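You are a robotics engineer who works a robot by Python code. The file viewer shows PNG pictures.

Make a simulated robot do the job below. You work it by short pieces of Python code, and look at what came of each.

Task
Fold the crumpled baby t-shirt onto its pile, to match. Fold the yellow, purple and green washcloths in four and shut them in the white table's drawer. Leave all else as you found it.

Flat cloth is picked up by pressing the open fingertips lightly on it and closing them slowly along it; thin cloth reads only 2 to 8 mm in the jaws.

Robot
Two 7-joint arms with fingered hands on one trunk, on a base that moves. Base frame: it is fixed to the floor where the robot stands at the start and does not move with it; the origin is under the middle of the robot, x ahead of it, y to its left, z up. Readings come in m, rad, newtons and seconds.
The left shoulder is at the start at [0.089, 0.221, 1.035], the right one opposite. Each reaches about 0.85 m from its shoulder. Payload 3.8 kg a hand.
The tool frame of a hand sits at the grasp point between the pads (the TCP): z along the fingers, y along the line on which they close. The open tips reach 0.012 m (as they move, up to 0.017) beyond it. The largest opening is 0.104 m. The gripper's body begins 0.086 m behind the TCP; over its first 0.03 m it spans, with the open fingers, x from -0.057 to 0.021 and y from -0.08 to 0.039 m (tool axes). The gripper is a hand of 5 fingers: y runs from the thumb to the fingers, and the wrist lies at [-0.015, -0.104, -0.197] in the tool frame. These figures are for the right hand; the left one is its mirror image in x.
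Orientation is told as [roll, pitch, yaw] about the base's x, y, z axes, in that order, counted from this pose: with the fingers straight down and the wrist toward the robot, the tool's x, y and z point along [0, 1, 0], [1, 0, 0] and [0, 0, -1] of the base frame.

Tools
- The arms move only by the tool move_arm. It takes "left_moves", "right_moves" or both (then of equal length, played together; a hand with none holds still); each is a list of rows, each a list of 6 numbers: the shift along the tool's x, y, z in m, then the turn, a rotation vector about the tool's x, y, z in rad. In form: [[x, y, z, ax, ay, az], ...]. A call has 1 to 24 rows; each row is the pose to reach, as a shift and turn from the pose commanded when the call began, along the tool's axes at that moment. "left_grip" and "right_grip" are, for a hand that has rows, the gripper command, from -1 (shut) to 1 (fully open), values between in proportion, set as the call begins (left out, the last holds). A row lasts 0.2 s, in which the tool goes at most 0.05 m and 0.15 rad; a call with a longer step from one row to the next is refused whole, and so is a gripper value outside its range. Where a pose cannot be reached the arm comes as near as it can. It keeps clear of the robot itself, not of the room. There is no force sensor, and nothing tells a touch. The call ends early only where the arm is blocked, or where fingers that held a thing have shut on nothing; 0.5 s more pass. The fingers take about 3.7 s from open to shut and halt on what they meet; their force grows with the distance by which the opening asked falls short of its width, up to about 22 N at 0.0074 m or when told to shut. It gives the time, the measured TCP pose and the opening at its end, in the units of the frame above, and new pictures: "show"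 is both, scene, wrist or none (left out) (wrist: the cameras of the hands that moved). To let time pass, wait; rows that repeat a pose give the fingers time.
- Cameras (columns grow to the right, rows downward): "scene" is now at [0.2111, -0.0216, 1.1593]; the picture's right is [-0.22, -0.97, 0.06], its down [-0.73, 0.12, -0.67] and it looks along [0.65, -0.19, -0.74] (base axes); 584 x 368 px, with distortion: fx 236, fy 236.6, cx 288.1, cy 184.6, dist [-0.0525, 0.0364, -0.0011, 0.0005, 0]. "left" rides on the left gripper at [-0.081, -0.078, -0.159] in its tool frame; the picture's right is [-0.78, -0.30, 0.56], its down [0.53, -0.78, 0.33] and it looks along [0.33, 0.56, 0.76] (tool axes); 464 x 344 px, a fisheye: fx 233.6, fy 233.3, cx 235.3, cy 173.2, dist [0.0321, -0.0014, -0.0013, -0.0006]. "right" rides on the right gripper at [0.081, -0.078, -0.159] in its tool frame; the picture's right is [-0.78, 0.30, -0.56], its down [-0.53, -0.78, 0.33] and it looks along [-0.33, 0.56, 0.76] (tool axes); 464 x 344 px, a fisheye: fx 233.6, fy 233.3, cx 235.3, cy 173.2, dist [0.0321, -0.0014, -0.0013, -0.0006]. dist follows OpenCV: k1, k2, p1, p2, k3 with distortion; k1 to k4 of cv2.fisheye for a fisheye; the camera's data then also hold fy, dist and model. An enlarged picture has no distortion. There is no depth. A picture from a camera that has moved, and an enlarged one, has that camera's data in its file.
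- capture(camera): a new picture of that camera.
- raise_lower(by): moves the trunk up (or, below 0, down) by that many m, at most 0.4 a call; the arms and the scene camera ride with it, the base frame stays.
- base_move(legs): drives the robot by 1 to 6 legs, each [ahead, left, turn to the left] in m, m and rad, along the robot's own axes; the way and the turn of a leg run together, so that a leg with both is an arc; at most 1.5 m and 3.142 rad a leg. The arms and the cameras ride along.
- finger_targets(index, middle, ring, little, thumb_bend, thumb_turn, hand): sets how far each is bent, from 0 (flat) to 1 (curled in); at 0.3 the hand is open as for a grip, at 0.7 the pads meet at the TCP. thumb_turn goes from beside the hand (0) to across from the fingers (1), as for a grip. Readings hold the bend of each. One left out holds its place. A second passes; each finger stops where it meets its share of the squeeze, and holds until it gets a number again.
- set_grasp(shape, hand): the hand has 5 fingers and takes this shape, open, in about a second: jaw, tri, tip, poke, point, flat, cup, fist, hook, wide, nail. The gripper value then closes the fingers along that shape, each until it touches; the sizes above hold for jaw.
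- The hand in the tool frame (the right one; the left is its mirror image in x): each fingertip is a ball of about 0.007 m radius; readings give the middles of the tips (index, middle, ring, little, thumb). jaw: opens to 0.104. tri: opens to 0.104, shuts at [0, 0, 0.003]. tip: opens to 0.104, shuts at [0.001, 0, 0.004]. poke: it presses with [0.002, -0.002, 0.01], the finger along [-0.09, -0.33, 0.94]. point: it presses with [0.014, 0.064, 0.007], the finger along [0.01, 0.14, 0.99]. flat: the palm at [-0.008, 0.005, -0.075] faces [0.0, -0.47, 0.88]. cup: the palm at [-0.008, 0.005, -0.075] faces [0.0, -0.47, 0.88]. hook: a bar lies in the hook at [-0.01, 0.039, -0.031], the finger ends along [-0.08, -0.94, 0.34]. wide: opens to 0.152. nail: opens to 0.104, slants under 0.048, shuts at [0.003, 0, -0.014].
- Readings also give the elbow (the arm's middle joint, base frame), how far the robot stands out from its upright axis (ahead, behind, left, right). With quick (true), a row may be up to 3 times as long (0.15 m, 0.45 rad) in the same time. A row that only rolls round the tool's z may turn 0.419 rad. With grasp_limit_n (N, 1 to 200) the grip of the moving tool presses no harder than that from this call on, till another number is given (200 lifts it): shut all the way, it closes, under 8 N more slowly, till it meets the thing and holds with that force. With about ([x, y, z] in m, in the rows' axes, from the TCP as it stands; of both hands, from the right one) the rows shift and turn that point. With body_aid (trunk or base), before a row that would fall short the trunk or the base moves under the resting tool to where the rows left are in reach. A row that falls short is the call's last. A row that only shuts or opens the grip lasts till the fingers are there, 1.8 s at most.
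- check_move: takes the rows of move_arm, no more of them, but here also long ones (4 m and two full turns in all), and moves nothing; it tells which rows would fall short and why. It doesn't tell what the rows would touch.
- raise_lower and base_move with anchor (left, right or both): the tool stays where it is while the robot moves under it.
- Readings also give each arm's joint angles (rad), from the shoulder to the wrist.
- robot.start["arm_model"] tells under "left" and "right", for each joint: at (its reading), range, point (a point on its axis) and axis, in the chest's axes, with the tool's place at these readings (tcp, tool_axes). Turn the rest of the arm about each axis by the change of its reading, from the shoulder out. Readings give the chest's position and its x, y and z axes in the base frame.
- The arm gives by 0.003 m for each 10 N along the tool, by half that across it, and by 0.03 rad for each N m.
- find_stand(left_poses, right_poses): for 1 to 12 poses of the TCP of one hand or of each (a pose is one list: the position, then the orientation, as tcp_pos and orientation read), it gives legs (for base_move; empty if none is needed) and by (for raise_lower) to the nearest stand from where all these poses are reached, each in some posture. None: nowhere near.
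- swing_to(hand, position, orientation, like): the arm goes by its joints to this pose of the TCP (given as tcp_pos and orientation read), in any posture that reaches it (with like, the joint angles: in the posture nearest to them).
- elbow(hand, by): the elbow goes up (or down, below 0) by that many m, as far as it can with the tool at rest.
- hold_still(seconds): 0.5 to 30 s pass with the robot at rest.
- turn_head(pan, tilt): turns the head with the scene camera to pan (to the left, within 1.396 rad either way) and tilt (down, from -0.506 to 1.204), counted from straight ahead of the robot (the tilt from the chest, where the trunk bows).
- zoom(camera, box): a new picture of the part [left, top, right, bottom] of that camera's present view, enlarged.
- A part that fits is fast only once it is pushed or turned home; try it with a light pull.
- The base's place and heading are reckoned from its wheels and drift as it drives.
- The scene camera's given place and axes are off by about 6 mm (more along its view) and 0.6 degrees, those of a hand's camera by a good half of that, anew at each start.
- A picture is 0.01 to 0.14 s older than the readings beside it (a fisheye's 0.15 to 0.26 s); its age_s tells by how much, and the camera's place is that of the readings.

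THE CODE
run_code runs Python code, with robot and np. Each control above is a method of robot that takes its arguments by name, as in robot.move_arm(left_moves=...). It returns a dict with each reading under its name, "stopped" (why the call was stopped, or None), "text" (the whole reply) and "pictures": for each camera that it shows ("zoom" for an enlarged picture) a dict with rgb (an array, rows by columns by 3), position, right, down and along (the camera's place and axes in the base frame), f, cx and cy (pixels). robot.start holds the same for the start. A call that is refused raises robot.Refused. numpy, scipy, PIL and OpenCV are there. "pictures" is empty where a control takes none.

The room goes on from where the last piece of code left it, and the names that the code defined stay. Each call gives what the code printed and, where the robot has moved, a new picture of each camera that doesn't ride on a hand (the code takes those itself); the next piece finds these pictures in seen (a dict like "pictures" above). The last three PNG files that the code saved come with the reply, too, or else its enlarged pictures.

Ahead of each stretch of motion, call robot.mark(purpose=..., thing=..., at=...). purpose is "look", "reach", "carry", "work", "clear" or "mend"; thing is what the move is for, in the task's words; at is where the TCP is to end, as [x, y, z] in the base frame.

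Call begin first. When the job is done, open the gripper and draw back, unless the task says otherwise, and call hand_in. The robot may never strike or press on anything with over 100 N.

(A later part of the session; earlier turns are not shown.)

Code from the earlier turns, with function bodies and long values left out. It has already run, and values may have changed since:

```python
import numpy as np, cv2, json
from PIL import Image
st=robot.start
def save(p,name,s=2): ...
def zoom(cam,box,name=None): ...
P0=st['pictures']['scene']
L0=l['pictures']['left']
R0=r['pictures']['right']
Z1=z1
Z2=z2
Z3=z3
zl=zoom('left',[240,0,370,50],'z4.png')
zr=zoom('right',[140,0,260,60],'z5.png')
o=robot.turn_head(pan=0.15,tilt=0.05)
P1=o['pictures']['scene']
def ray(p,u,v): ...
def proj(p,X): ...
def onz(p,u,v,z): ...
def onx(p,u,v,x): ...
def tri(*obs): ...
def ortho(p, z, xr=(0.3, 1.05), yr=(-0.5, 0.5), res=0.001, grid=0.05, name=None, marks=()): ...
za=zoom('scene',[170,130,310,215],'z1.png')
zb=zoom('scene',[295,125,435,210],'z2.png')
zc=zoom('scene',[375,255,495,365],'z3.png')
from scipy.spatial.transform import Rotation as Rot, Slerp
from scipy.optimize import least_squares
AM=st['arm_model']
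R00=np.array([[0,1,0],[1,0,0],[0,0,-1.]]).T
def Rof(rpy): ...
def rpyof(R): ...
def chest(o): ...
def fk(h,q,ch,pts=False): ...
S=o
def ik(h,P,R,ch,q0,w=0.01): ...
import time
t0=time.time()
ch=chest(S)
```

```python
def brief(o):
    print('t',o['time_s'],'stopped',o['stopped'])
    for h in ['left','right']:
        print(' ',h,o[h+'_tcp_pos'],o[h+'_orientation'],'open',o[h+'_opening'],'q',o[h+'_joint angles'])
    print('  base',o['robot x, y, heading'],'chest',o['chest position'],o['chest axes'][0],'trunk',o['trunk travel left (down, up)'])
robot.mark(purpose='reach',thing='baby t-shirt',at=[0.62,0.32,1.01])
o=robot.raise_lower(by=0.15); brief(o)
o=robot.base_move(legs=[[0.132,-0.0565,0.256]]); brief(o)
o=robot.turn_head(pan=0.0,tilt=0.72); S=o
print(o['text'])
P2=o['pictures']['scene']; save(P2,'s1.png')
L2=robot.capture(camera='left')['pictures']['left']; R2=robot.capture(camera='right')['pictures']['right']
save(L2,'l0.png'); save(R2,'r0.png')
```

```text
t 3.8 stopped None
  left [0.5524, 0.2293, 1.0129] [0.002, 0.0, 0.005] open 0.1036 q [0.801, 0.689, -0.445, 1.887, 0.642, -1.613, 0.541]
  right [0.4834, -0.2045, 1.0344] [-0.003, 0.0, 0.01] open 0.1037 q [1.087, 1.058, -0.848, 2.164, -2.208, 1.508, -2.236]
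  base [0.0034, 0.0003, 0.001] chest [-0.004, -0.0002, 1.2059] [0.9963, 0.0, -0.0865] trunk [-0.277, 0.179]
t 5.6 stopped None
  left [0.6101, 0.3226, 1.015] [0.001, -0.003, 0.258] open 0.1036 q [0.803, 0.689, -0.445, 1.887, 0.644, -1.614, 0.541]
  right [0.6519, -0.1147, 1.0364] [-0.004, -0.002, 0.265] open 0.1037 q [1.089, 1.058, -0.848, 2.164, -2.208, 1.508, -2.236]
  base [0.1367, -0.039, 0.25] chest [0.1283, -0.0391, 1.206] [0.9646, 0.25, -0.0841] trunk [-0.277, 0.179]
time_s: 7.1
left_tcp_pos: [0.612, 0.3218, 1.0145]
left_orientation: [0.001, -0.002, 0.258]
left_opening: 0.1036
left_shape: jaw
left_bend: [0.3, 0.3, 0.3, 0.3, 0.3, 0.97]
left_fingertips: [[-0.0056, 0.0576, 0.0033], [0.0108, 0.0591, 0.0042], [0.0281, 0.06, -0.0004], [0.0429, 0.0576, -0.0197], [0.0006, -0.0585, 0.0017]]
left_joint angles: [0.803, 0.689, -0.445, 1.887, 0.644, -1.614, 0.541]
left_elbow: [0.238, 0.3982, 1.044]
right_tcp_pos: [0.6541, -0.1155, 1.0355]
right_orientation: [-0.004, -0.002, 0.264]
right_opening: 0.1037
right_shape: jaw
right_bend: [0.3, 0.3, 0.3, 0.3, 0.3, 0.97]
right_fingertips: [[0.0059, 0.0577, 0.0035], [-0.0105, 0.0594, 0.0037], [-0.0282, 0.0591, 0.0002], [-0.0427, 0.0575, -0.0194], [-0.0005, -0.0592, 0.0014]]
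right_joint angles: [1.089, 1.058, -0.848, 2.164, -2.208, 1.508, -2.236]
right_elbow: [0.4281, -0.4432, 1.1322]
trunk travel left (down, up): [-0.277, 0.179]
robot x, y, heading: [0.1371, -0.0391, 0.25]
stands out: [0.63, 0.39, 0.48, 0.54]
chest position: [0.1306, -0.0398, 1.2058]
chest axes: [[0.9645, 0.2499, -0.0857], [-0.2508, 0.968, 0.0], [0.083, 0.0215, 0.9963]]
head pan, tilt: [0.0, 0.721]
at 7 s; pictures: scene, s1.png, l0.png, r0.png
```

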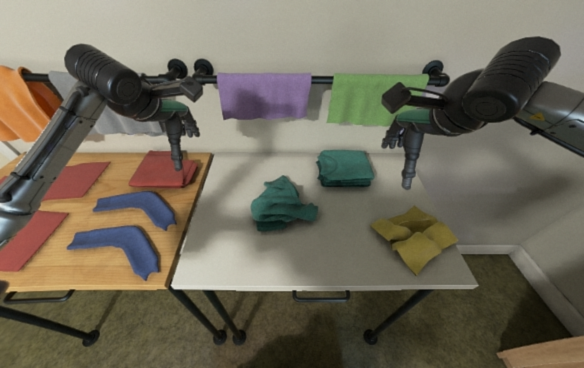

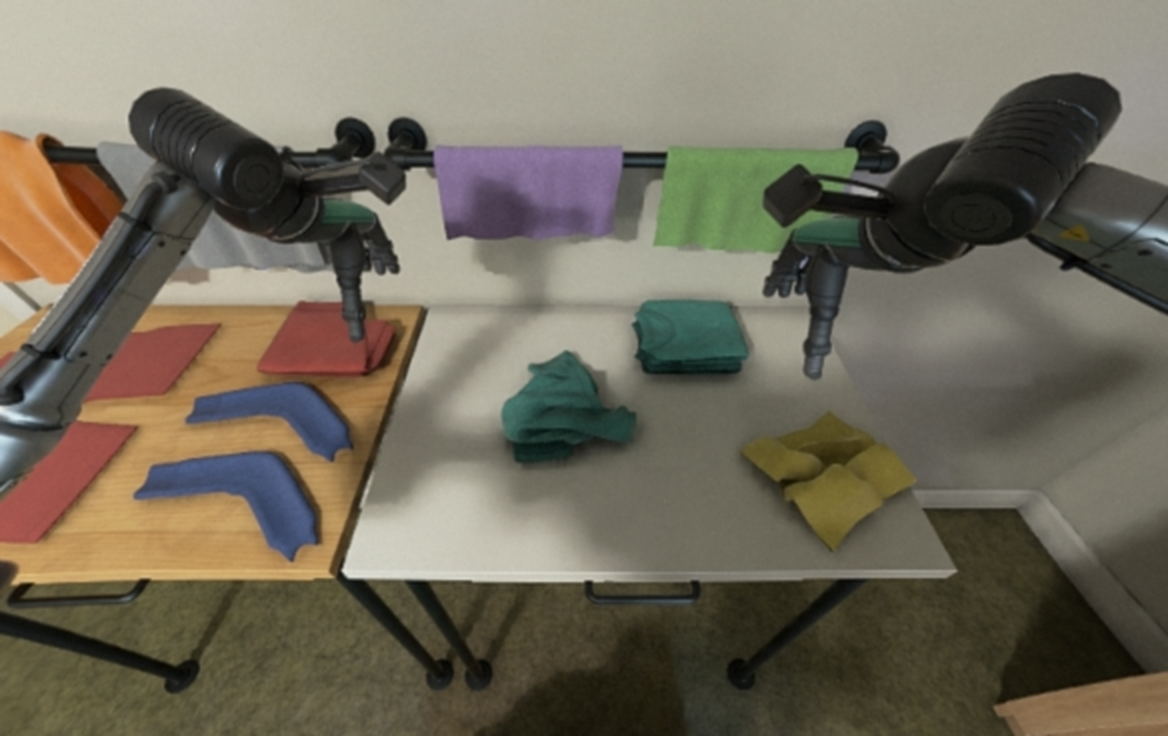

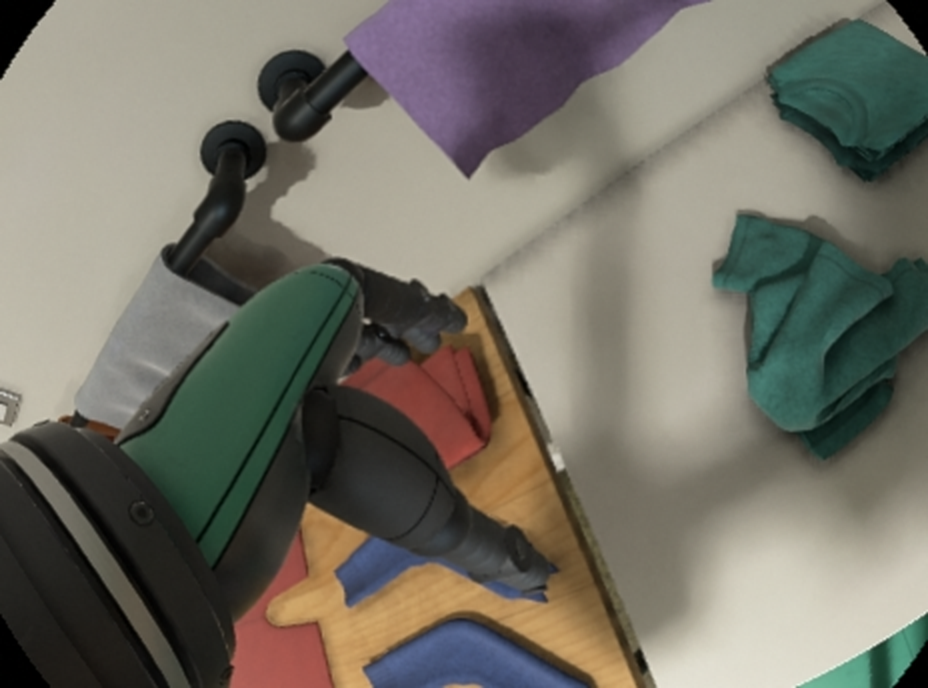

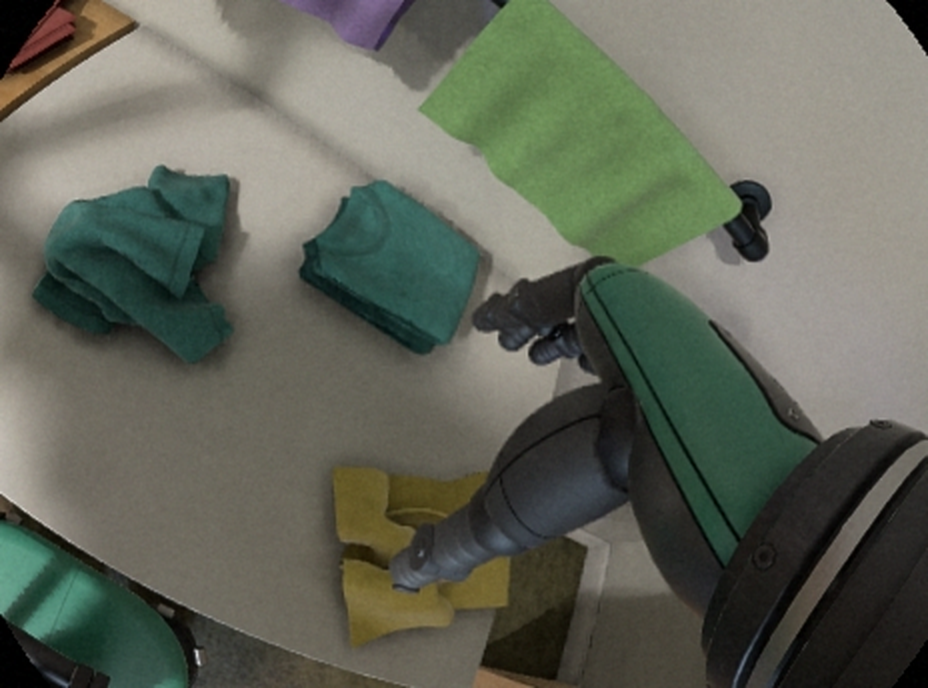

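```python
def zs(cam,box,name,s=2,gain=1.4):
    z=robot.zoom(camera=cam,box=box)['pictures']['zoom']
    im=Image.fromarray(z['rgb']); a=np.array(im.resize((im.width*s,im.height*s),Image.LANCZOS)).astype(float)
    Image.fromarray(np.clip(a*gain,0,255).astype(np.uint8)).save(name)
    # return a picture dict in the coordinates of the saved image
    z=dict(z); z['rgb']=np.clip(a*gain,0,255).astype(np.uint8); z['f']=z['f']*s; z['cx']=(z['cx']+0.5)*s-0.5; z['cy']=(z['cy']+0.5)*s-0.5
    return z
Za=zs('scene',[235,170,335,235],'z1.png',gain=1.7)
Zb=zs('left',[345,100,464,235],'z2.png',gain=1.7)
Zc=zs('right',[10,75,125,190],'z3.png',gain=1.7)
```

```text
at 7 s; pictures: z1.png, z2.png, z3.png
```

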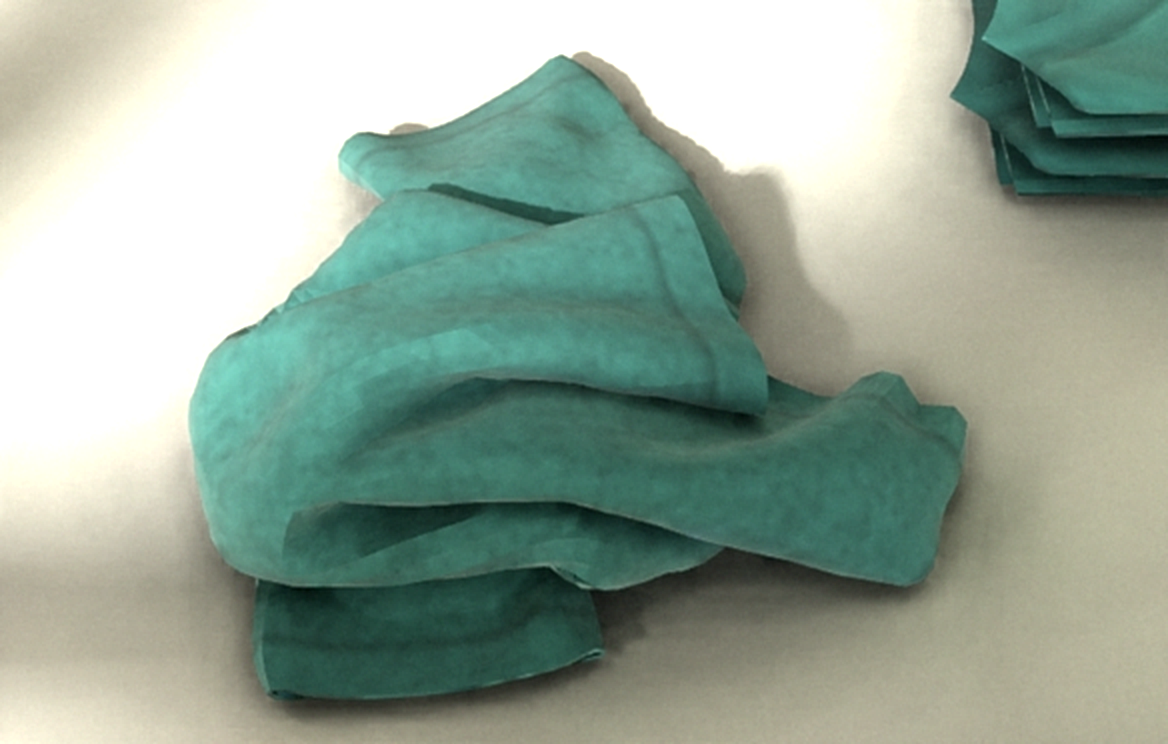

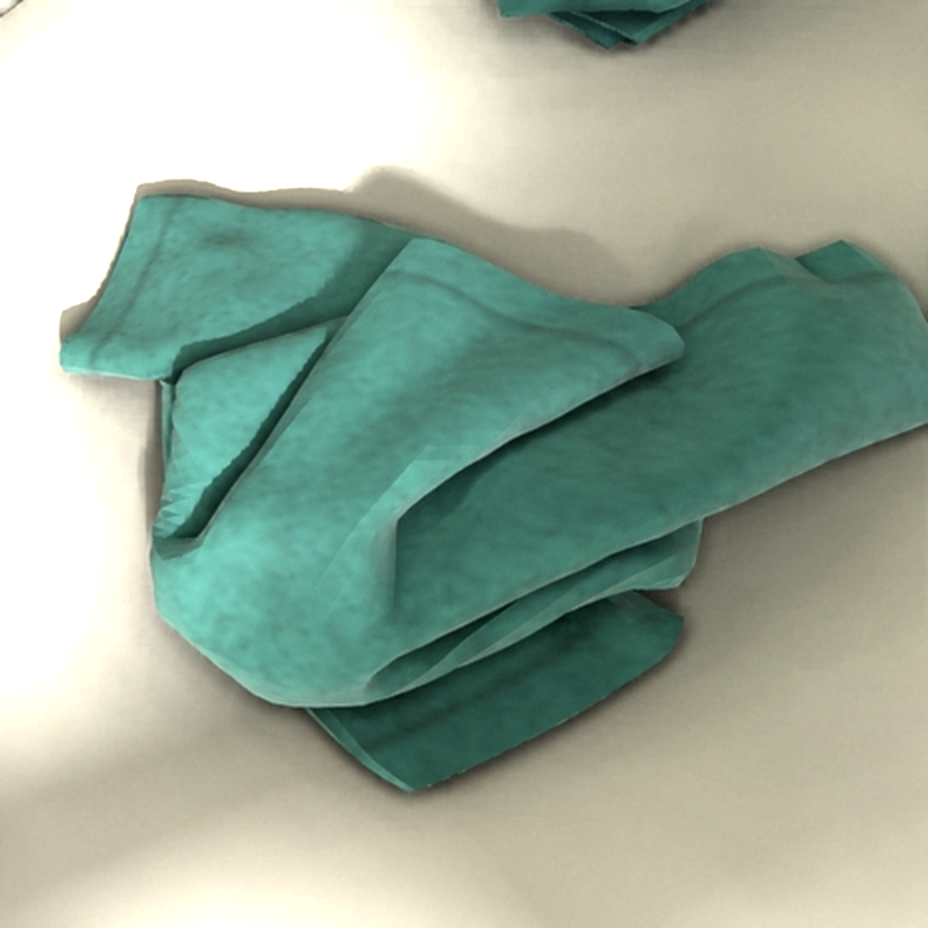

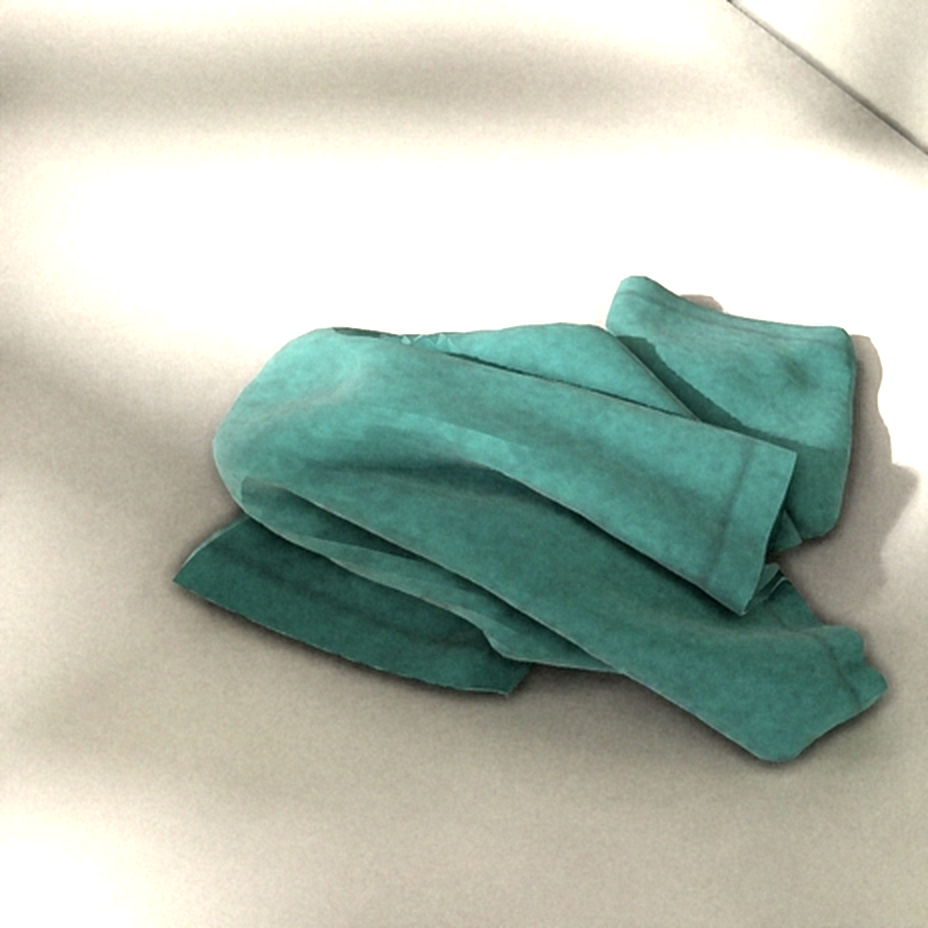

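```python
Zd=zs('scene',[300,138,390,196],'z1.png',gain=1.5)
Ze=zs('left',[374,0,464,100],'z2.png',gain=1.5)
Zf=zs('right',[143,80,253,190],'z3.png',gain=1.5)
```

```text
at 7 s; pictures: z1.png, z2.png, z3.png
```

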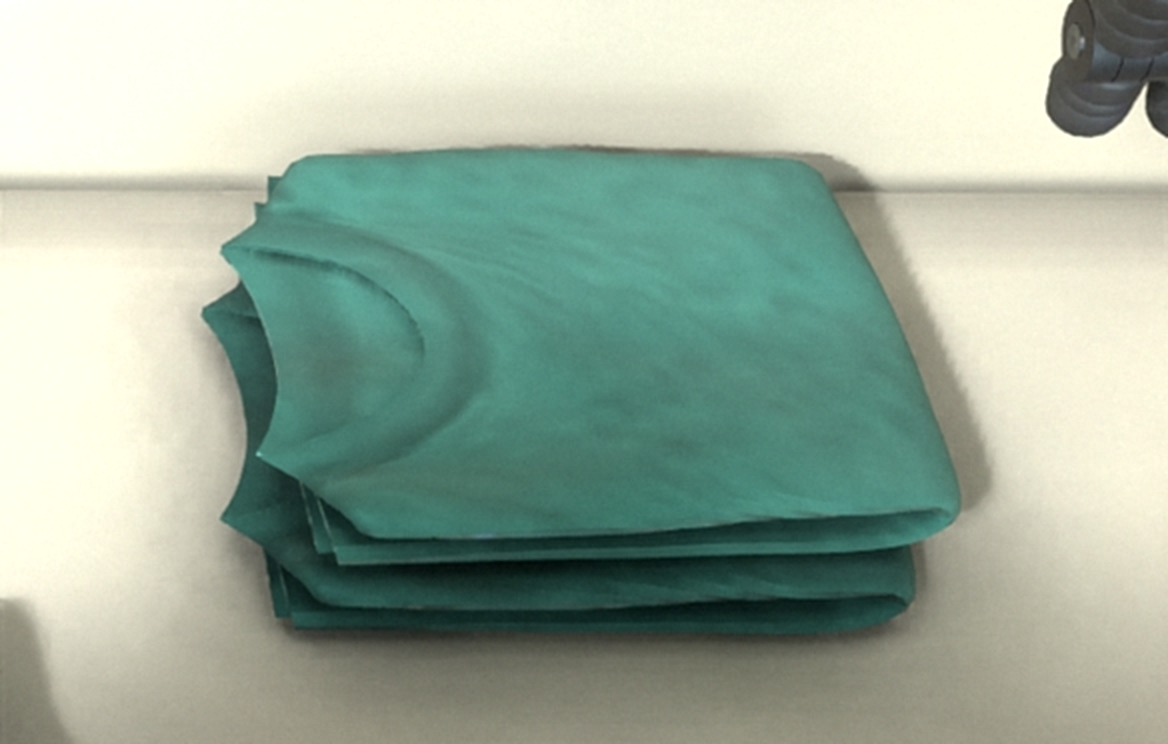

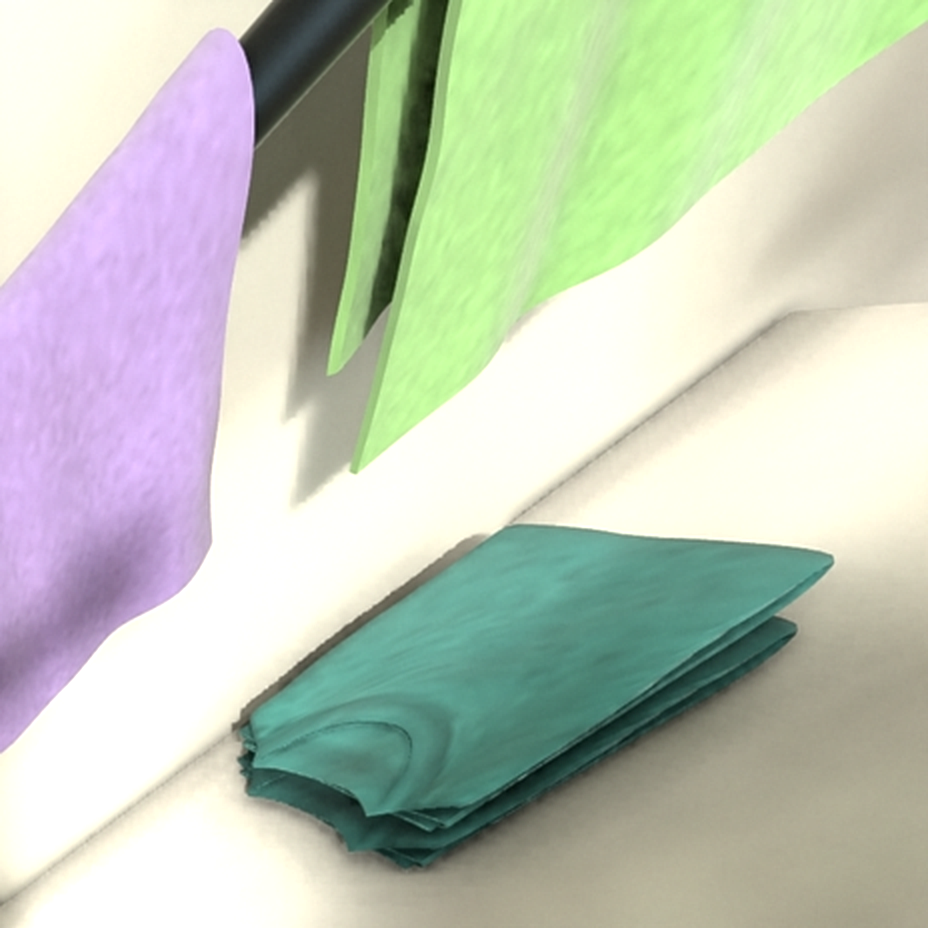

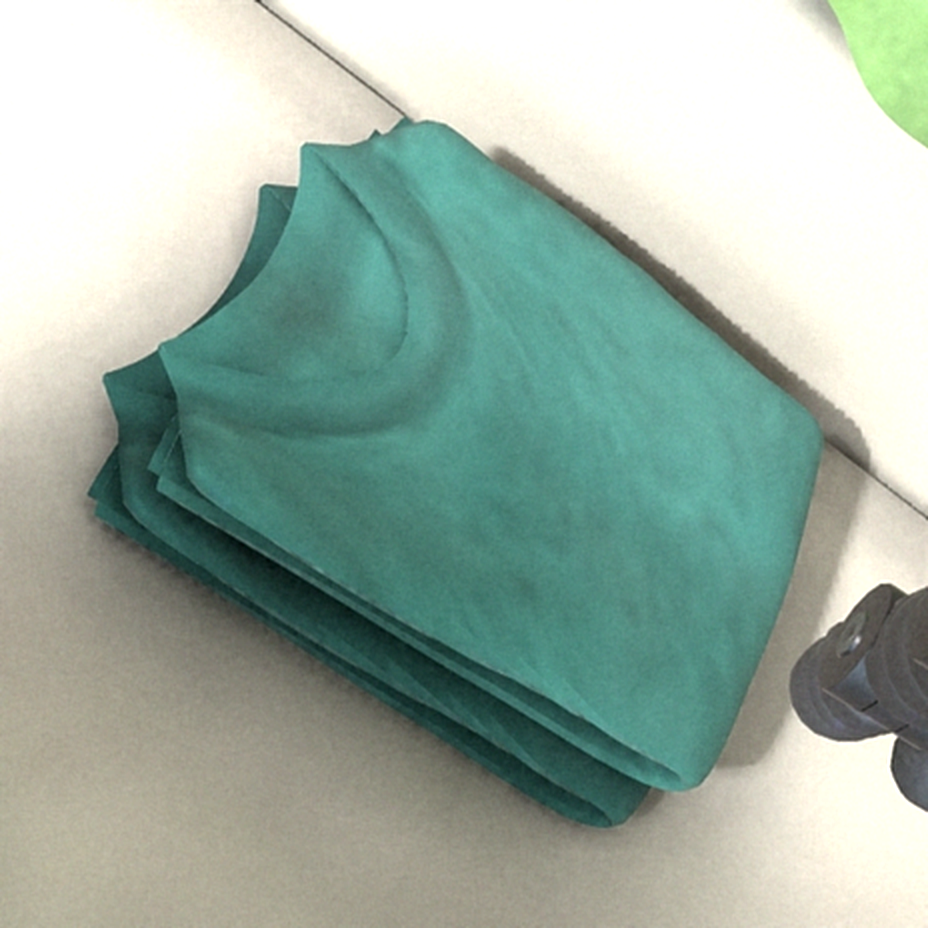

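```python
Zg=zs('scene',[140,100,270,182],'z1.png',gain=1.5)
Zh=zs('scene',[315,100,475,200],'z2.png',gain=1.5)
Zi=zs('scene',[340,195,500,300],'z3.png',gain=1.3)
def tips(o,h):
    return np.array(o[h+'_tcp_pos'])+np.array(o[h+'_fingertips'])@Rof(o[h+'_orientation']).T
for z,h,n in [(Zg,'left','z1.png'),(Zh,'right','z2.png')]:
    im=z['rgb'].copy(); uv=proj(z,tips(S,h)); print(uv)
    for (a,b),X in zip(uv,tips(S,h)):
        cv2.circle(im,(int(a),int(b)),int(z['f']*0.007/((X-z['position'])@z['along'])),(255,0,0),1)
    Image.fromarray(im).save(n)
```

```text
[[510.1352 297.4886]
 [452.6378 297.2534]
 [384.9675 281.0987]
 [302.4825 223.8829]
 [348.839  573.9038]]
[[471.3062 317.2759]
 [524.1187 313.9264]
 [587.2024 304.3322]
 [661.3923 251.1576]
 [630.4371 589.6331]]
at 7 s; pictures: z3.png, z1.png, z2.png
```

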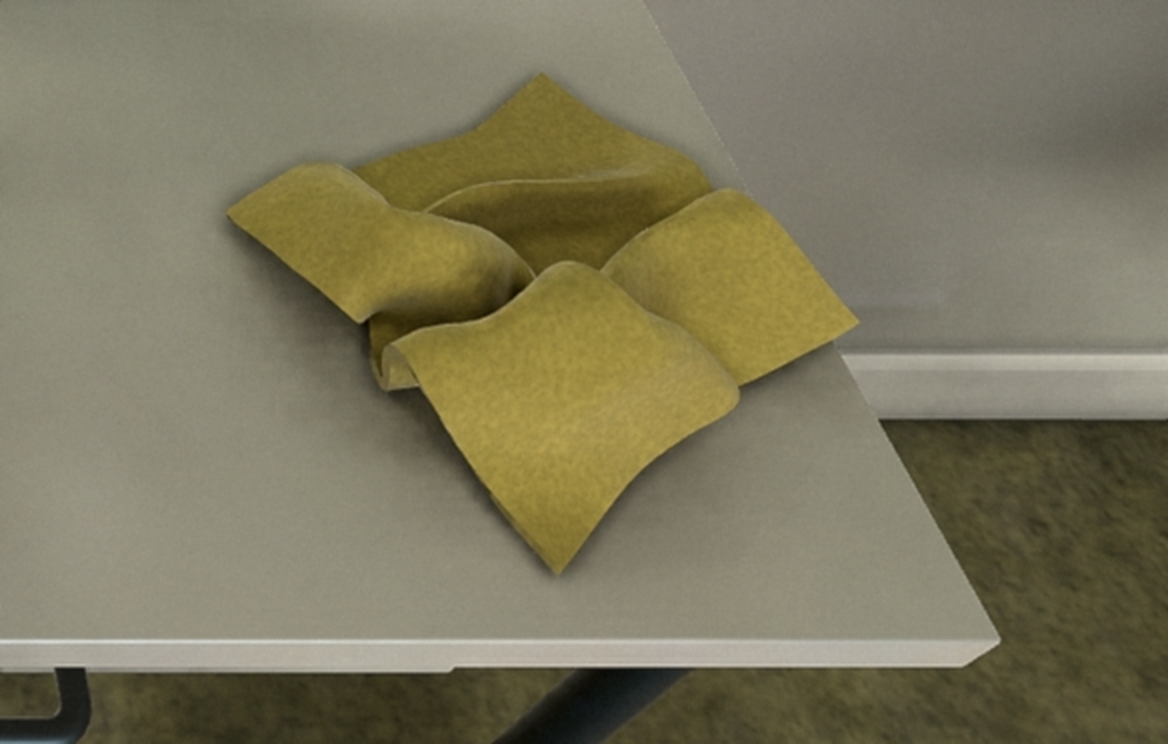

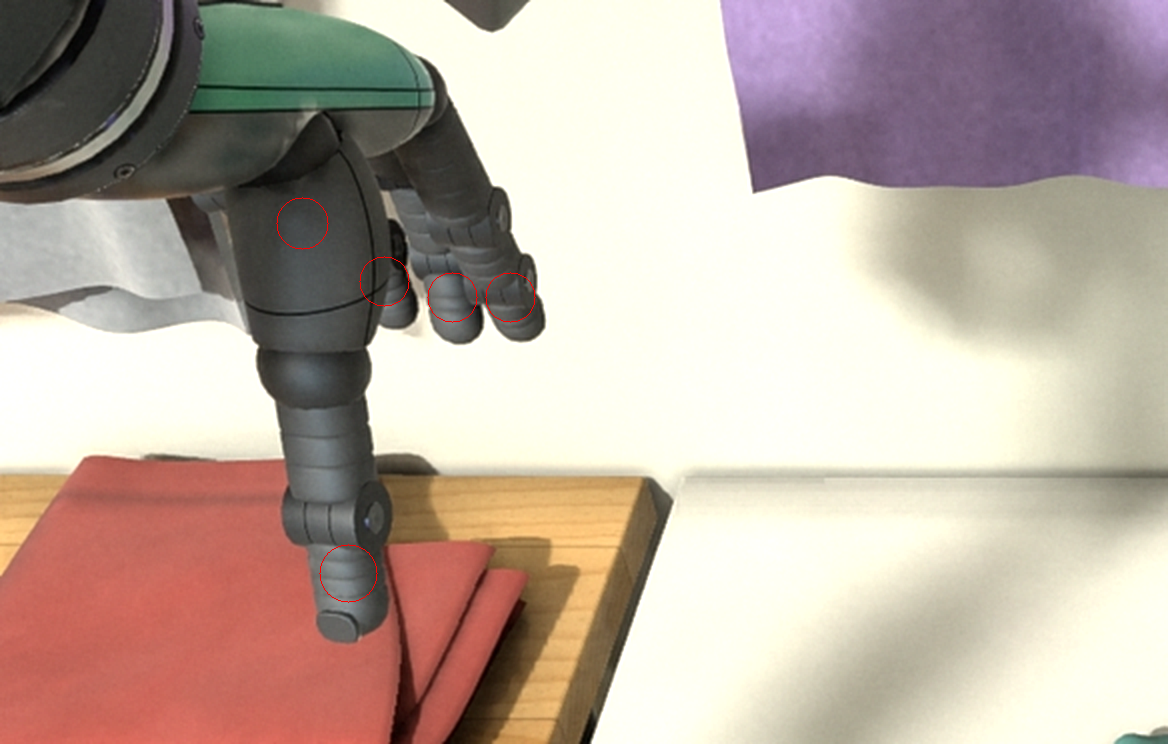

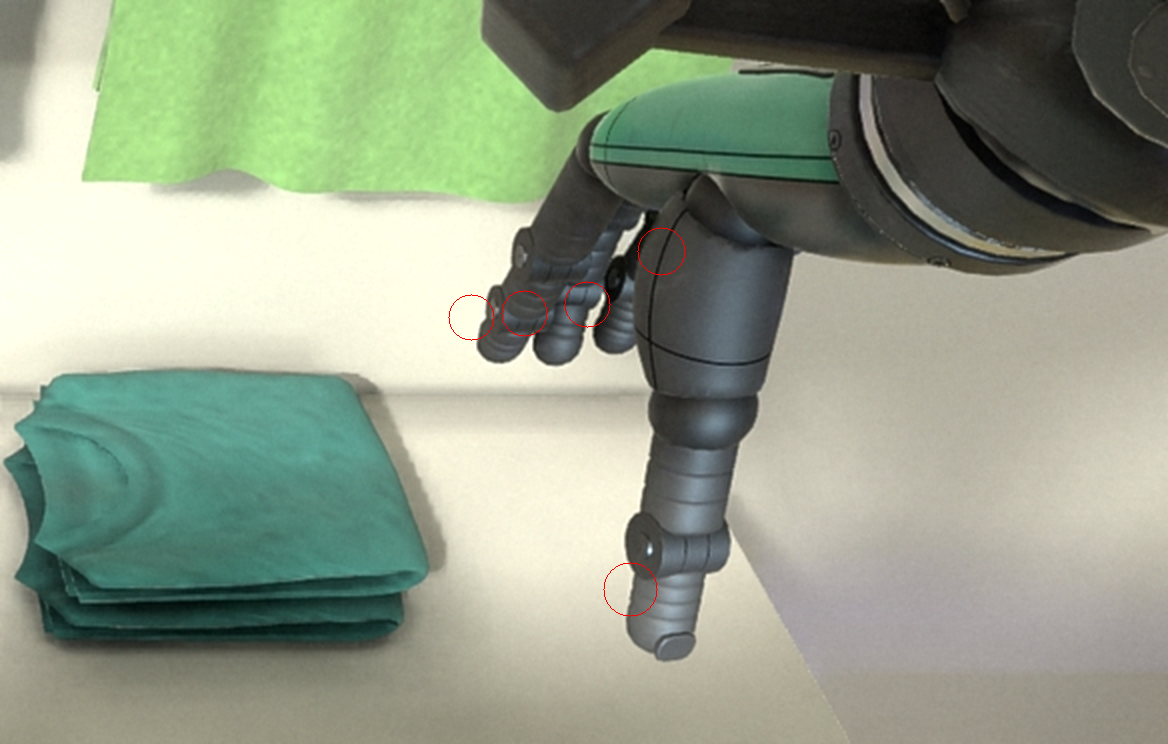

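```python
def h2(p,u,v): return (p,u/2-0.25,v/2-0.25)
# (camera, stand, picture, u, v, sigma_px)
def ob(cam,stn,p,u,v,sg=None): return (cam,stn,p,u,v,(sg if sg else (0.5 if p['f']<300 else p['f']*0.0012)))
s,Lc,Rc='scene','left','right'
FE={
'n1':[ob(s,1,Zd,258,456),ob(Lc,1,Ze,366,816),ob(Rc,1,Zf,160,346),ob(s,0,Z1,148,229),ob(Lc,0,zl,168,220),ob(Rc,0,zr,102,71)],
'n2':[ob(s,1,Zd,220,248),ob(Lc,1,Ze,254,767),ob(Rc,1,Zf,304,144),ob(s,0,Z1,103,152),ob(Lc,0,zl,77,212),ob(Rc,0,zr,137,6)],
'n3':[ob(s,1,Zd,220,518),ob(Lc,1,Ze,350,851),ob(Rc,1,Zf,104,375),ob(s,0,Z1,141,271),ob(Lc,0,zl,173,266),ob(Rc,0,zr,74,105)],
'n4':[ob(s,1,Zd,202,316),ob(Lc,1,Ze,247,794),ob(Rc,1,Zf,262,186),ob(s,0,Z1,103,195),ob(Lc,0,zl,88,249),ob(Rc,0,zr,118,43)],
'pb':[ob(s,1,Zd,294,627),ob(Lc,1,Ze,427,867),ob(Rc,1,Zf,95,513),ob(s,0,Z1,191,312),ob(Lc,0,zl,228,268)],
'gbl':[ob(s,1,Zh,83,181),ob(Lc,1,Ze,355,471),ob(Rc,1,*h2(R2,419,109)),ob(s,0,zb,77,291)],
'pbl':[ob(s,1,Zg,753,192),ob(Lc,1,*h2(L2,469,179)),ob(s,0,za,160,291),ob(Lc,0,*h2(L0,178,156))],
'A':[ob(s,1,Za,680,195),ob(Lc,1,Zb,413,240),ob(Rc,1,Zc,796,452)],
'sl1':[ob(s,1,Za,272,696),ob(Lc,1,Zb,412,792),ob(Rc,1,Zc,173,580),ob(s,0,Z2,176,319),ob(Lc,0,Z3,194,429)],
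'sl2':[ob(s,1,Za,604,654),ob(Lc,1,Zb,684,618),ob(Rc,1,Zc,510,694),ob(s,0,Z2,341,258),ob(Lc,0,Z3,289,300)],
'sl3':[ob(s,1,Za,560,56),ob(Lc,1,Zb,141,197),ob(Rc,1,Zc,845,328)],
'yn':[ob(s,1,Zi,558,573),ob(Rc,1,*h2(R2,354,647)),ob(s,0,zc,411,339),ob(Rc,0,*h2(R0,458,379))],
'yl':[ob(s,1,Zi,226,214),ob(Rc,1,*h2(R2,333,468)),ob(s,0,zc,127,142),ob(Rc,0,*h2(R0,393,182))],
'yr':[ob(s,1,Zi,859,321),ob(Rc,1,*h2(R2,508,606))],
'yf':[ob(s,1,Zi,541,73),ob(s,0,zc,264,49),ob(Rc,0,*h2(R0,541,202))],
'FR':[ob(s,1,Zi,1000,640),ob(s,0,*h2(P0,774,328))],
}
TIP=[('left',Zg,0,520,316),('left',Zg,1,456,318),('left',Zg,2,394,303),('left',Zg,4,353,607),
     ('right',Zh,0,500,340),('right',Zh,1,558,342),('right',Zh,2,617,330),('right',Zh,4,656,627)]
def corr(p,d,dt=np.zeros(3)):
    q=dict(p); B=np.stack([p['right'],p['down'],p['along']],1)
    U,_,Vt=np.linalg.svd(B); B=U@Vt
    q['position']=p['position']+B@d[:3]+dt; B=B@Rot.from_rotvec(d[3:]).as_matrix()
    q['right'],q['down'],q['along']=B[:,0],B[:,1],B[:,2]; return q
names=list(FE); X0=np.array([tri(*[(b[2],b[3],b[4]) for b in FE[n]])[0] for n in names])
ci={s:0,Lc:1,Rc:2}
def unpack(x): return x[:18].reshape(3,6),x[18:21],x[21:33].reshape(2,2,3),x[33:].reshape(-1,3)
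def res(x):
    D,b0,AE,X=unpack(x); r=[]
    Rb=Rot.from_rotvec([0,0,b0[2]]).as_matrix()
    for n,Xi in zip(names,X):
        for cam,stn,p,u,v,sg in FE[n]:
            Xw=Xi if stn==1 else Rb@Xi+np.r_[b0[:2],0]
            dt=np.zeros(3) if cam==s else AE[ci[cam]-1,stn]
            r+=list((proj(corr(p,D[ci[cam]],dt),Xw)[0]-[u,v])/sg)
    for h,p,i,u,v in TIP:
        r+=list((proj(corr(p,D[0]),tips(S,h)[i]+AE[ci[h]-1,1])[0]-[u,v])/4)
    r+=list(D[0]/[.004,.004,.006,.007,.007,.007])+list((D[1:]/[.0025,.0025,.003,.004,.004,.004]).ravel())+list(b0/[.006,.006,.01])+list(AE.ravel()/0.002)+list((AE[:,0]-AE[:,1]).ravel()/0.001)
    return np.array(r)
sol=least_squares(res,np.r_[np.zeros(33),X0.ravel()],loss='soft_l1')
D,b0,AE,X=unpack(sol.x); print(D,b0,AE,sep='\n'); print('rms',np.sqrt(np.mean(sol.fun**2)),np.abs(sol.fun).max())
for n,Xi in zip(names,X): print(n,Xi)
```

```text
[[-0.0035 -0.0058  0.0077  0.0037 -0.0009 -0.007 ]
 [ 0.0004  0.0013  0.0015  0.0006 -0.0014 -0.002 ]
 [ 0.0013  0.0003  0.0027 -0.0044  0.0023  0.0066]]
[ 0.0006 -0.0005  0.0031]
[[[-0.0001 -0.0001 -0.0001]
  [-0.0005 -0.0003 -0.001 ]]

 [[ 0.0001 -0.0008 -0.0001]
  [ 0.0002 -0.0006  0.    ]]]
rms 1.510435796083245 14.43218387297193
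n1 [0.8243 0.04   0.8132]
n2 [0.9047 0.063  0.8109]
n3 [0.8191 0.0464 0.7937]
n4 [0.9023 0.0665 0.79  ]
pb [0.7945 0.023  0.7852]
gbl [0.8852 0.0456 0.9605]
pbl [0.7999 0.3331 0.9732]
A [0.7375 0.1071 0.8188]
sl1 [0.5833 0.166  0.7885]
sl2 [0.6181 0.0928 0.7856]
sl3 [0.8106 0.1589 0.7898]
yn [ 0.5662 -0.2418  0.7815]
yl [ 0.6819 -0.1275  0.7859]
yr [ 0.6828 -0.3499  0.8011]
yf [ 0.791  -0.2563  0.7856]
FR [ 0.5779 -0.3771  0.7847]
at 7 s; pictures: none, as the robot has not moved
```

```python
i=0
for n in names:
    for b in FE[n]:
        r_=sol.fun[i:i+2]; i+=2
        if np.abs(r_).max()>2: print(n,b[0],b[1],b[3],b[4],r_)
print(sol.fun[i:i+16])
```

```text
n2 left 1 254 767 [ 0.293  -3.9628]
pb left 1 427 867 [-8.2648  0.2614]
pb scene 0 191 312 [ 2.1974 -0.0233]
pb left 0 228 268 [14.4322 -7.7327]
sl1 left 0 194 429 [-0.3509 -2.5974]
[-0.3651  0.939   1.0917  0.2663 -0.4859 -0.16   -0.0082 -1.1932 -0.3188
  0.8647 -1.4225 -0.4034 -0.1083  0.2929  2.0419 -0.529 ]
at 7 s; pictures: none, as the robot has not moved
```

```python
FE['pb']=[FE['pb'][0],FE['pb'][2],FE['pb'][3]]; FE['n2'].pop(1)
sol=least_squares(res,sol.x,loss='soft_l1')
D,b0,AE,X=unpack(sol.x); print(D,b0,AE,sep='\n'); print('rms',np.sqrt(np.mean(sol.fun**2)),np.abs(sol.fun).max())
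FX=dict(zip(names,X))
CAL={s:D[0].copy(),Lc:D[1].copy(),Rc:D[2].copy()}
ZT=0.781
cZi=corr(Zi,CAL[s]); cZg=corr(Zg,CAL[s]); cZd=corr(Zd,CAL[s]); cP2=corr(P2,CAL[s])
fr=onz(cZi,1000,640,ZT); f2=onz(cZi,0,639,ZT); bl=onz(cZg,683,478,ZT); fl=onz(cP2,344/2,571/2,ZT); b2=onz(cZd,1160,193,ZT)
print(fr,f2,fl,bl,b2)
TH=np.arctan2(fr[0]-fl[0],fl[1]-fr[1]); print(TH,np.arctan2(b2[0]-bl[0],bl[1]-b2[1]))
TO=(fr+fl)/2; TO[2]=0
RT=Rot.from_rotvec([0,0,TH]).as_matrix()
def toT(X): return (np.array(X,float)-TO)@RT
def toB(X): return np.array(X,float)@RT.T+TO
for n in names: print(n,toT(FX[n]))
print(toT([fr,fl,bl,b2]),toT(S['chest position']))
def picT(p,cam):
    q=corr(p,CAL[cam]); q['position']=toT(q['position'])
    for k in ['right','down','along']: q[k]=q[k]@RT
    return q
_=ortho(picT(P2,s),ZT,xr=(-0.08,0.56),yr=(-0.45,0.45),res=0.0008,name='o0.png')
```

```text
[[-0.0036 -0.0062  0.0077  0.0031 -0.0007 -0.0071]
 [ 0.0006  0.0012  0.0013 -0.0001 -0.0017 -0.0021]
 [ 0.0013  0.0003  0.0024 -0.0048  0.0024  0.0066]]
[ 0.0005 -0.0006  0.0032]
[[[-0.     -0.0001 -0.0001]
  [-0.0006 -0.0004 -0.0009]]

 [[ 0.0001 -0.0008 -0.0001]
  [ 0.0002 -0.0006  0.0001]]]
rms 0.6640793456292614 2.5561277462282
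[ 0.5799 -0.38    0.781 ] [ 0.4948 -0.0607  0.781 ] [0.3949 0.31   0.781 ] [0.8693 0.4395 0.781 ] [ 1.0389 -0.1947  0.781 ]
0.2620089183241965 0.2612795179317147
n1 [ 0.3446 -0.0148  0.8131]
n2 [ 0.4283 -0.0136  0.811 ]
n3 [ 0.3413 -0.0073  0.7937]
n4 [ 0.4269 -0.0095  0.7899]
pb [ 0.312  -0.0237  0.7849]
gbl [ 0.4048 -0.0252  0.9605]
pbl [0.3968 0.2744 0.9733]
A [0.278  0.0725 0.819 ]
sl1 [0.1444 0.1692 0.789 ]
sl2 [0.159  0.0896 0.786 ]
sl3 [0.3621 0.1035 0.7899]
yn [ 0.0222 -0.2199  0.782 ]
yl [ 0.1636 -0.1397  0.7862]
yr [ 0.1067 -0.3544  0.8017]
yf [ 0.2358 -0.2925  0.7857]
FR [-0.0013 -0.354   0.7848]
[[ 0.     -0.3572  0.781 ]
 [-0.      0.3572  0.781 ]
 [ 0.4918  0.3594  0.781 ]
 [ 0.4913 -0.2971  0.781 ]] [-0.3459  0.0878  1.2058]
at 7 s; pictures: o0.png
```

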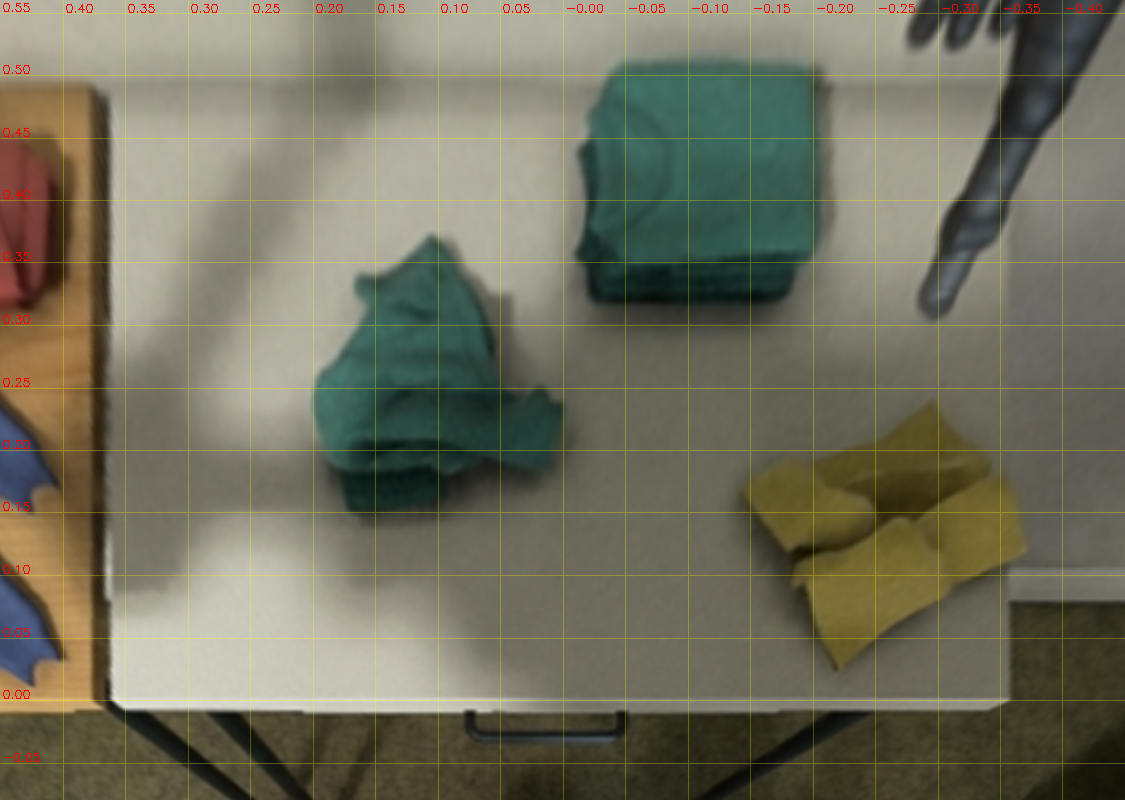

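```python
HS=['left','right']
def poseT(o,h): return toT(o[h+'_tcp_pos']), RT.T@Rof(o[h+'_orientation'])
CMD={h:poseT(S,h) for h in HS}
def ori(yaw,pitch=0,roll=0,lean=0,side=0):
    # degrees. pitch/roll about the hand's own horizontal axes; lean>0: fingers point away from the robot (wrist nearer); side>0: fingers point to +v
    R=Rof(np.radians([roll,pitch,yaw]))
    return Rot.from_euler('x',side,degrees=True).as_matrix()@Rot.from_euler('y',-lean,degrees=True).as_matrix()@R
def relrow(c,P,R): return list(c[1].T@(np.array(P)-c[0]))+list(Rot.from_matrix(c[1].T@R).as_rotvec())
def chk(left=None,right=None):
    kw={}
    if left: kw['left_moves']=[relrow(CMD['left'],*w) for w in left]
    if right: kw['right_moves']=[relrow(CMD['right'],*w) for w in right]
    return robot.check_move(**kw)['text']
for yw in [0,45,90,135]:
    print('R',yw,chk(right=[([0.16,0.0,0.9],ori(yw/2)),([0.16,0.1,0.795],ori(yw))]))
for yw in [45,0,-45,-90,-135]:
    print('L',yw,chk(left=[([0.16,0.2,0.9],ori(yw/2)),([0.16,0.1,0.795],ori(yw))]))
print(chk(left=[([0.3,0.2,0.9],ori(-15)),([0.35,0.11,0.795],ori(-25))],right=[([0.16,0.0,0.9],ori(0)),([0.155,0.1,0.795],ori(10))]))
```

```text
R 0 every row is in reach
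right fingertips at the last pose, as now bent (base frame): [[0.669, 0.124, 0.792], [0.675, 0.108, 0.791], [0.679, 0.092, 0.795], [0.681, 0.077, 0.814], [0.558, 0.088, 0.793]]
R 45 every row is in reach
right fingertips at the last pose, as now bent (base frame): [[0.639, 0.157, 0.792], [0.654, 0.149, 0.791], [0.669, 0.141, 0.795], [0.681, 0.131, 0.814], [0.586, 0.052, 0.793]]
R 90 right hand would fall short: row 2 (row 2: joint 7 at its end (1 is at the shoulder); short by 0.116 m and 0.628 rad; another posture of the arm reaches the last pose; with body_aid the robot looks for a place from which the rows are in reach)
right fingertips at the last pose, as now bent (base frame): [[0.594, 0.158, 0.792], [0.61, 0.163, 0.791], [0.627, 0.168, 0.795], [0.642, 0.17, 0.814], [0.63, 0.047, 0.793]]
R 135 right hand would fall short: row 1, 2 (row 1: joint 7 at its end (1 is at the shoulder); short by 0.052 m and 0.349 rad; another posture of the arm reaches the last pose; with body_aid the robot looks for a place from which the rows are in reach)
right fingertips at the last pose, as now bent (base frame): [[0.562, 0.127, 0.792], [0.569, 0.142, 0.791], [0.578, 0.157, 0.795], [0.587, 0.169, 0.814], [0.666, 0.074, 0.793]]
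L 45 every row is in reach
left fingertips at the last pose, as now bent (base frame): [[0.65, 0.151, 0.792], [0.635, 0.16, 0.791], [0.621, 0.169, 0.795], [0.607, 0.174, 0.814], [0.586, 0.052, 0.793]]
L 0 every row is in reach
left fingertips at the last pose, as now bent (base frame): [[0.673, 0.113, 0.792], [0.669, 0.129, 0.791], [0.666, 0.146, 0.795], [0.659, 0.16, 0.814], [0.558, 0.088, 0.793]]
L -45 every row is in reach
left fingertips at the last pose, as now bent (base frame): [[0.663, 0.069, 0.792], [0.672, 0.083, 0.791], [0.681, 0.098, 0.795], [0.686, 0.112, 0.814], [0.564, 0.133, 0.793]]
L -90 every row is in reach
left fingertips at the last pose, as now bent (base frame): [[0.625, 0.046, 0.792], [0.641, 0.049, 0.791], [0.658, 0.053, 0.795], [0.672, 0.059, 0.814], [0.6, 0.16, 0.793]]
L -135 every row is in reach
left fingertips at the last pose, as now bent (base frame): [[0.581, 0.056, 0.792], [0.595, 0.047, 0.791], [0.61, 0.037, 0.795], [0.624, 0.033, 0.814], [0.645, 0.155, 0.793]]
every row is in reach
left fingertips at the last pose, as now bent (base frame): [[0.852, 0.146, 0.792], [0.856, 0.163, 0.791], [0.86, 0.18, 0.795], [0.86, 0.195, 0.814], [0.738, 0.173, 0.793]]
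right fingertips at the last pose, as now bent (base frame): [[0.66, 0.132, 0.792], [0.668, 0.117, 0.791], [0.675, 0.102, 0.795], [0.68, 0.087, 0.814], [0.557, 0.077, 0.794]]
at 7 s; pictures: scene
```

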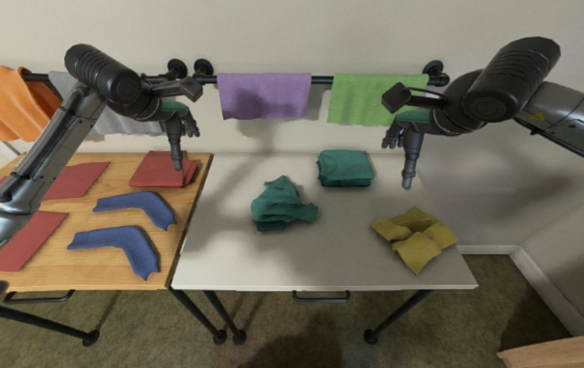

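```python
def chT(o): c=chest(o); return toT(c[0]),RT.T@c[1]
CH=chT(S); print(CMD)
qL=np.array(S['left_joint angles']); qR=np.array(S['right_joint angles'])
HP=np.array([[0.006,0.066,0.01],[-0.045,0.066,0],[0,-0.066,0.01],[0.081,-0.078,-0.159],[-0.058,0.04,-0.1],[0.02,0.04,-0.1]])
for P,R in [([0.10,-0.02,0.95],ori(15)),([0.08,-0.1,0.98],ori(15)),([0.12,0.03,0.93],ori(20)),([0.05,-0.1,1.0],ori(30))]:
    q,e,er=ik('right',np.array(P),R,CH,qL); print(P,q,e,er)
    for t in np.linspace(0,1,9):
        p,r_,J=fk('right',qR+(q-qR)*t,CH,True); pts=p+HP@r_.T
        a=CMD['right'][0]; b=np.array(P); s_=np.clip((p-a)@(b-a)/((b-a)@(b-a)),0,1)
        print('   ',p,'dev %.3f'%np.linalg.norm(p-a-s_*(b-a)),'maxu %.3f minz %.3f'%(pts[:,0].max(),pts[:,2].min()),'maxv %.3f'%pts[:,1].max())
```

```text
{'left': (array([0.2128, 0.3123, 1.0145]), array([[ 0.004,  1.   ,  0.002],
       [ 1.   , -0.004,  0.001],
       [ 0.001,  0.002, -1.   ]])), 'right': (array([ 0.1402, -0.1209,  1.0355]), array([[-0.002,  1.   ,  0.002],
       [ 1.   ,  0.002, -0.004],
       [-0.004,  0.002, -1.   ]]))}
[0.1, -0.02, 0.95] [ 0.5867  0.6565 -0.6319  2.2428  0.5367 -1.5786  0.6413] 7.71195886477737e-06 5.490718371975643e-05
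    [ 0.1401 -0.1213  1.0362] dev 0.001 maxu 0.206 minz 1.026 maxv -0.040
    [0.1086 0.0182 1.0643] dev 0.112 maxu 0.173 minz 1.025 maxv 0.032
    [0.0782 0.1004 1.1551] dev 0.237 maxu 0.147 minz 1.086 maxv 0.123
    [0.0889 0.1059 1.2554] dev 0.317 maxu 0.135 minz 1.142 maxv 0.153
    [0.1439 0.0571 1.3018] dev 0.320 maxu 0.170 minz 1.181 maxv 0.132
    [ 0.2079 -0.0018  1.2633] dev 0.266 maxu 0.228 minz 1.112 maxv 0.066
    [ 0.2339 -0.0353  1.1582] dev 0.177 maxu 0.265 minz 1.084 maxv 0.036
    [ 0.1953 -0.0355  1.0373] dev 0.091 maxu 0.259 minz 1.002 maxv 0.021
    [ 0.1  -0.02  0.95] dev 0.000 maxu 0.175 minz 0.940 maxv 0.038
[0.08, -0.1, 0.98] [ 0.4107  0.8675 -0.31    2.3612  0.7668 -1.5429  0.5375] 1.822637542395205e-05 0.00010332655872258799
    [ 0.1401 -0.1213  1.0362] dev 0.001 maxu 0.206 minz 1.026 maxv -0.040
    [0.1047 0.0101 1.07  ] dev 0.136 maxu 0.169 minz 1.031 maxv 0.024
    [0.0734 0.0824 1.1677] dev 0.251 maxu 0.141 minz 1.099 maxv 0.105
    [0.0837 0.0755 1.2736] dev 0.314 maxu 0.129 minz 1.159 maxv 0.124
    [0.1368 0.0121 1.3235] dev 0.317 maxu 0.167 minz 1.201 maxv 0.088
    [ 0.1972 -0.0614  1.2867] dev 0.264 maxu 0.221 minz 1.135 maxv 0.008
    [ 0.2194 -0.1064  1.1829] dev 0.168 maxu 0.254 minz 1.107 maxv -0.030
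    [ 0.1778 -0.1134  1.0641] dev 0.048 maxu 0.242 minz 1.030 maxv -0.053
    [ 0.08 -0.1   0.98] dev 0.000 maxu 0.155 minz 0.970 maxv -0.042
[0.12, 0.03, 0.93] [ 0.6557  0.5231 -0.747   2.0969  0.4814 -1.5213  0.585 ] 5.9549589255562894e-06 4.959007440092059e-05
    [ 0.1401 -0.1213  1.0362] dev 0.001 maxu 0.206 minz 1.026 maxv -0.040
    [0.1121 0.0199 1.0605] dev 0.103 maxu 0.176 minz 1.021 maxv 0.034
    [0.0855 0.1062 1.1467] dev 0.225 maxu 0.155 minz 1.077 maxv 0.129
    [0.0996 0.1185 1.2431] dev 0.309 maxu 0.146 minz 1.130 maxv 0.164
    [0.1577 0.0779 1.2872] dev 0.321 maxu 0.183 minz 1.171 maxv 0.151
    [0.2246 0.0271 1.2475] dev 0.272 maxu 0.243 minz 1.099 maxv 0.096
    [0.2531 0.001  1.1412] dev 0.195 maxu 0.282 minz 1.066 maxv 0.069
    [0.2158 0.0076 1.0185] dev 0.106 maxu 0.280 minz 0.984 maxv 0.064
    [0.12 0.03 0.93] dev 0.000 maxu 0.197 minz 0.920 maxv 0.079
[0.05, -0.1, 1.0] [ 0.3111  0.8473 -0.1147  2.4169  0.9782 -1.5615  0.2537] 2.8023015616146484e-05 0.0001586513127557279
    [ 0.1401 -0.1213  1.0362] dev 0.001 maxu 0.206 minz 1.026 maxv -0.040
    [0.0994 0.0133 1.0756] dev 0.137 maxu 0.163 minz 1.037 maxv 0.029
    [0.0631 0.0831 1.1826] dev 0.256 maxu 0.134 minz 1.115 maxv 0.109
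    [0.0715 0.068  1.2963] dev 0.329 maxu 0.123 minz 1.179 maxv 0.119
    [ 0.1259 -0.0041  1.3476] dev 0.334 maxu 0.159 minz 1.220 maxv 0.073
    [ 0.1878 -0.0804  1.3063] dev 0.278 maxu 0.215 minz 1.152 maxv -0.010
    [ 0.2076 -0.1204  1.1968] dev 0.175 maxu 0.242 minz 1.120 maxv -0.044
    [ 0.1583 -0.1184  1.0772] dev 0.046 maxu 0.222 minz 1.047 maxv -0.057
    [ 0.05 -0.1   1.  ] dev 0.000 maxu 0.130 minz 0.990 maxv -0.062
at 7 s; pictures: none, as the robot has not moved
```

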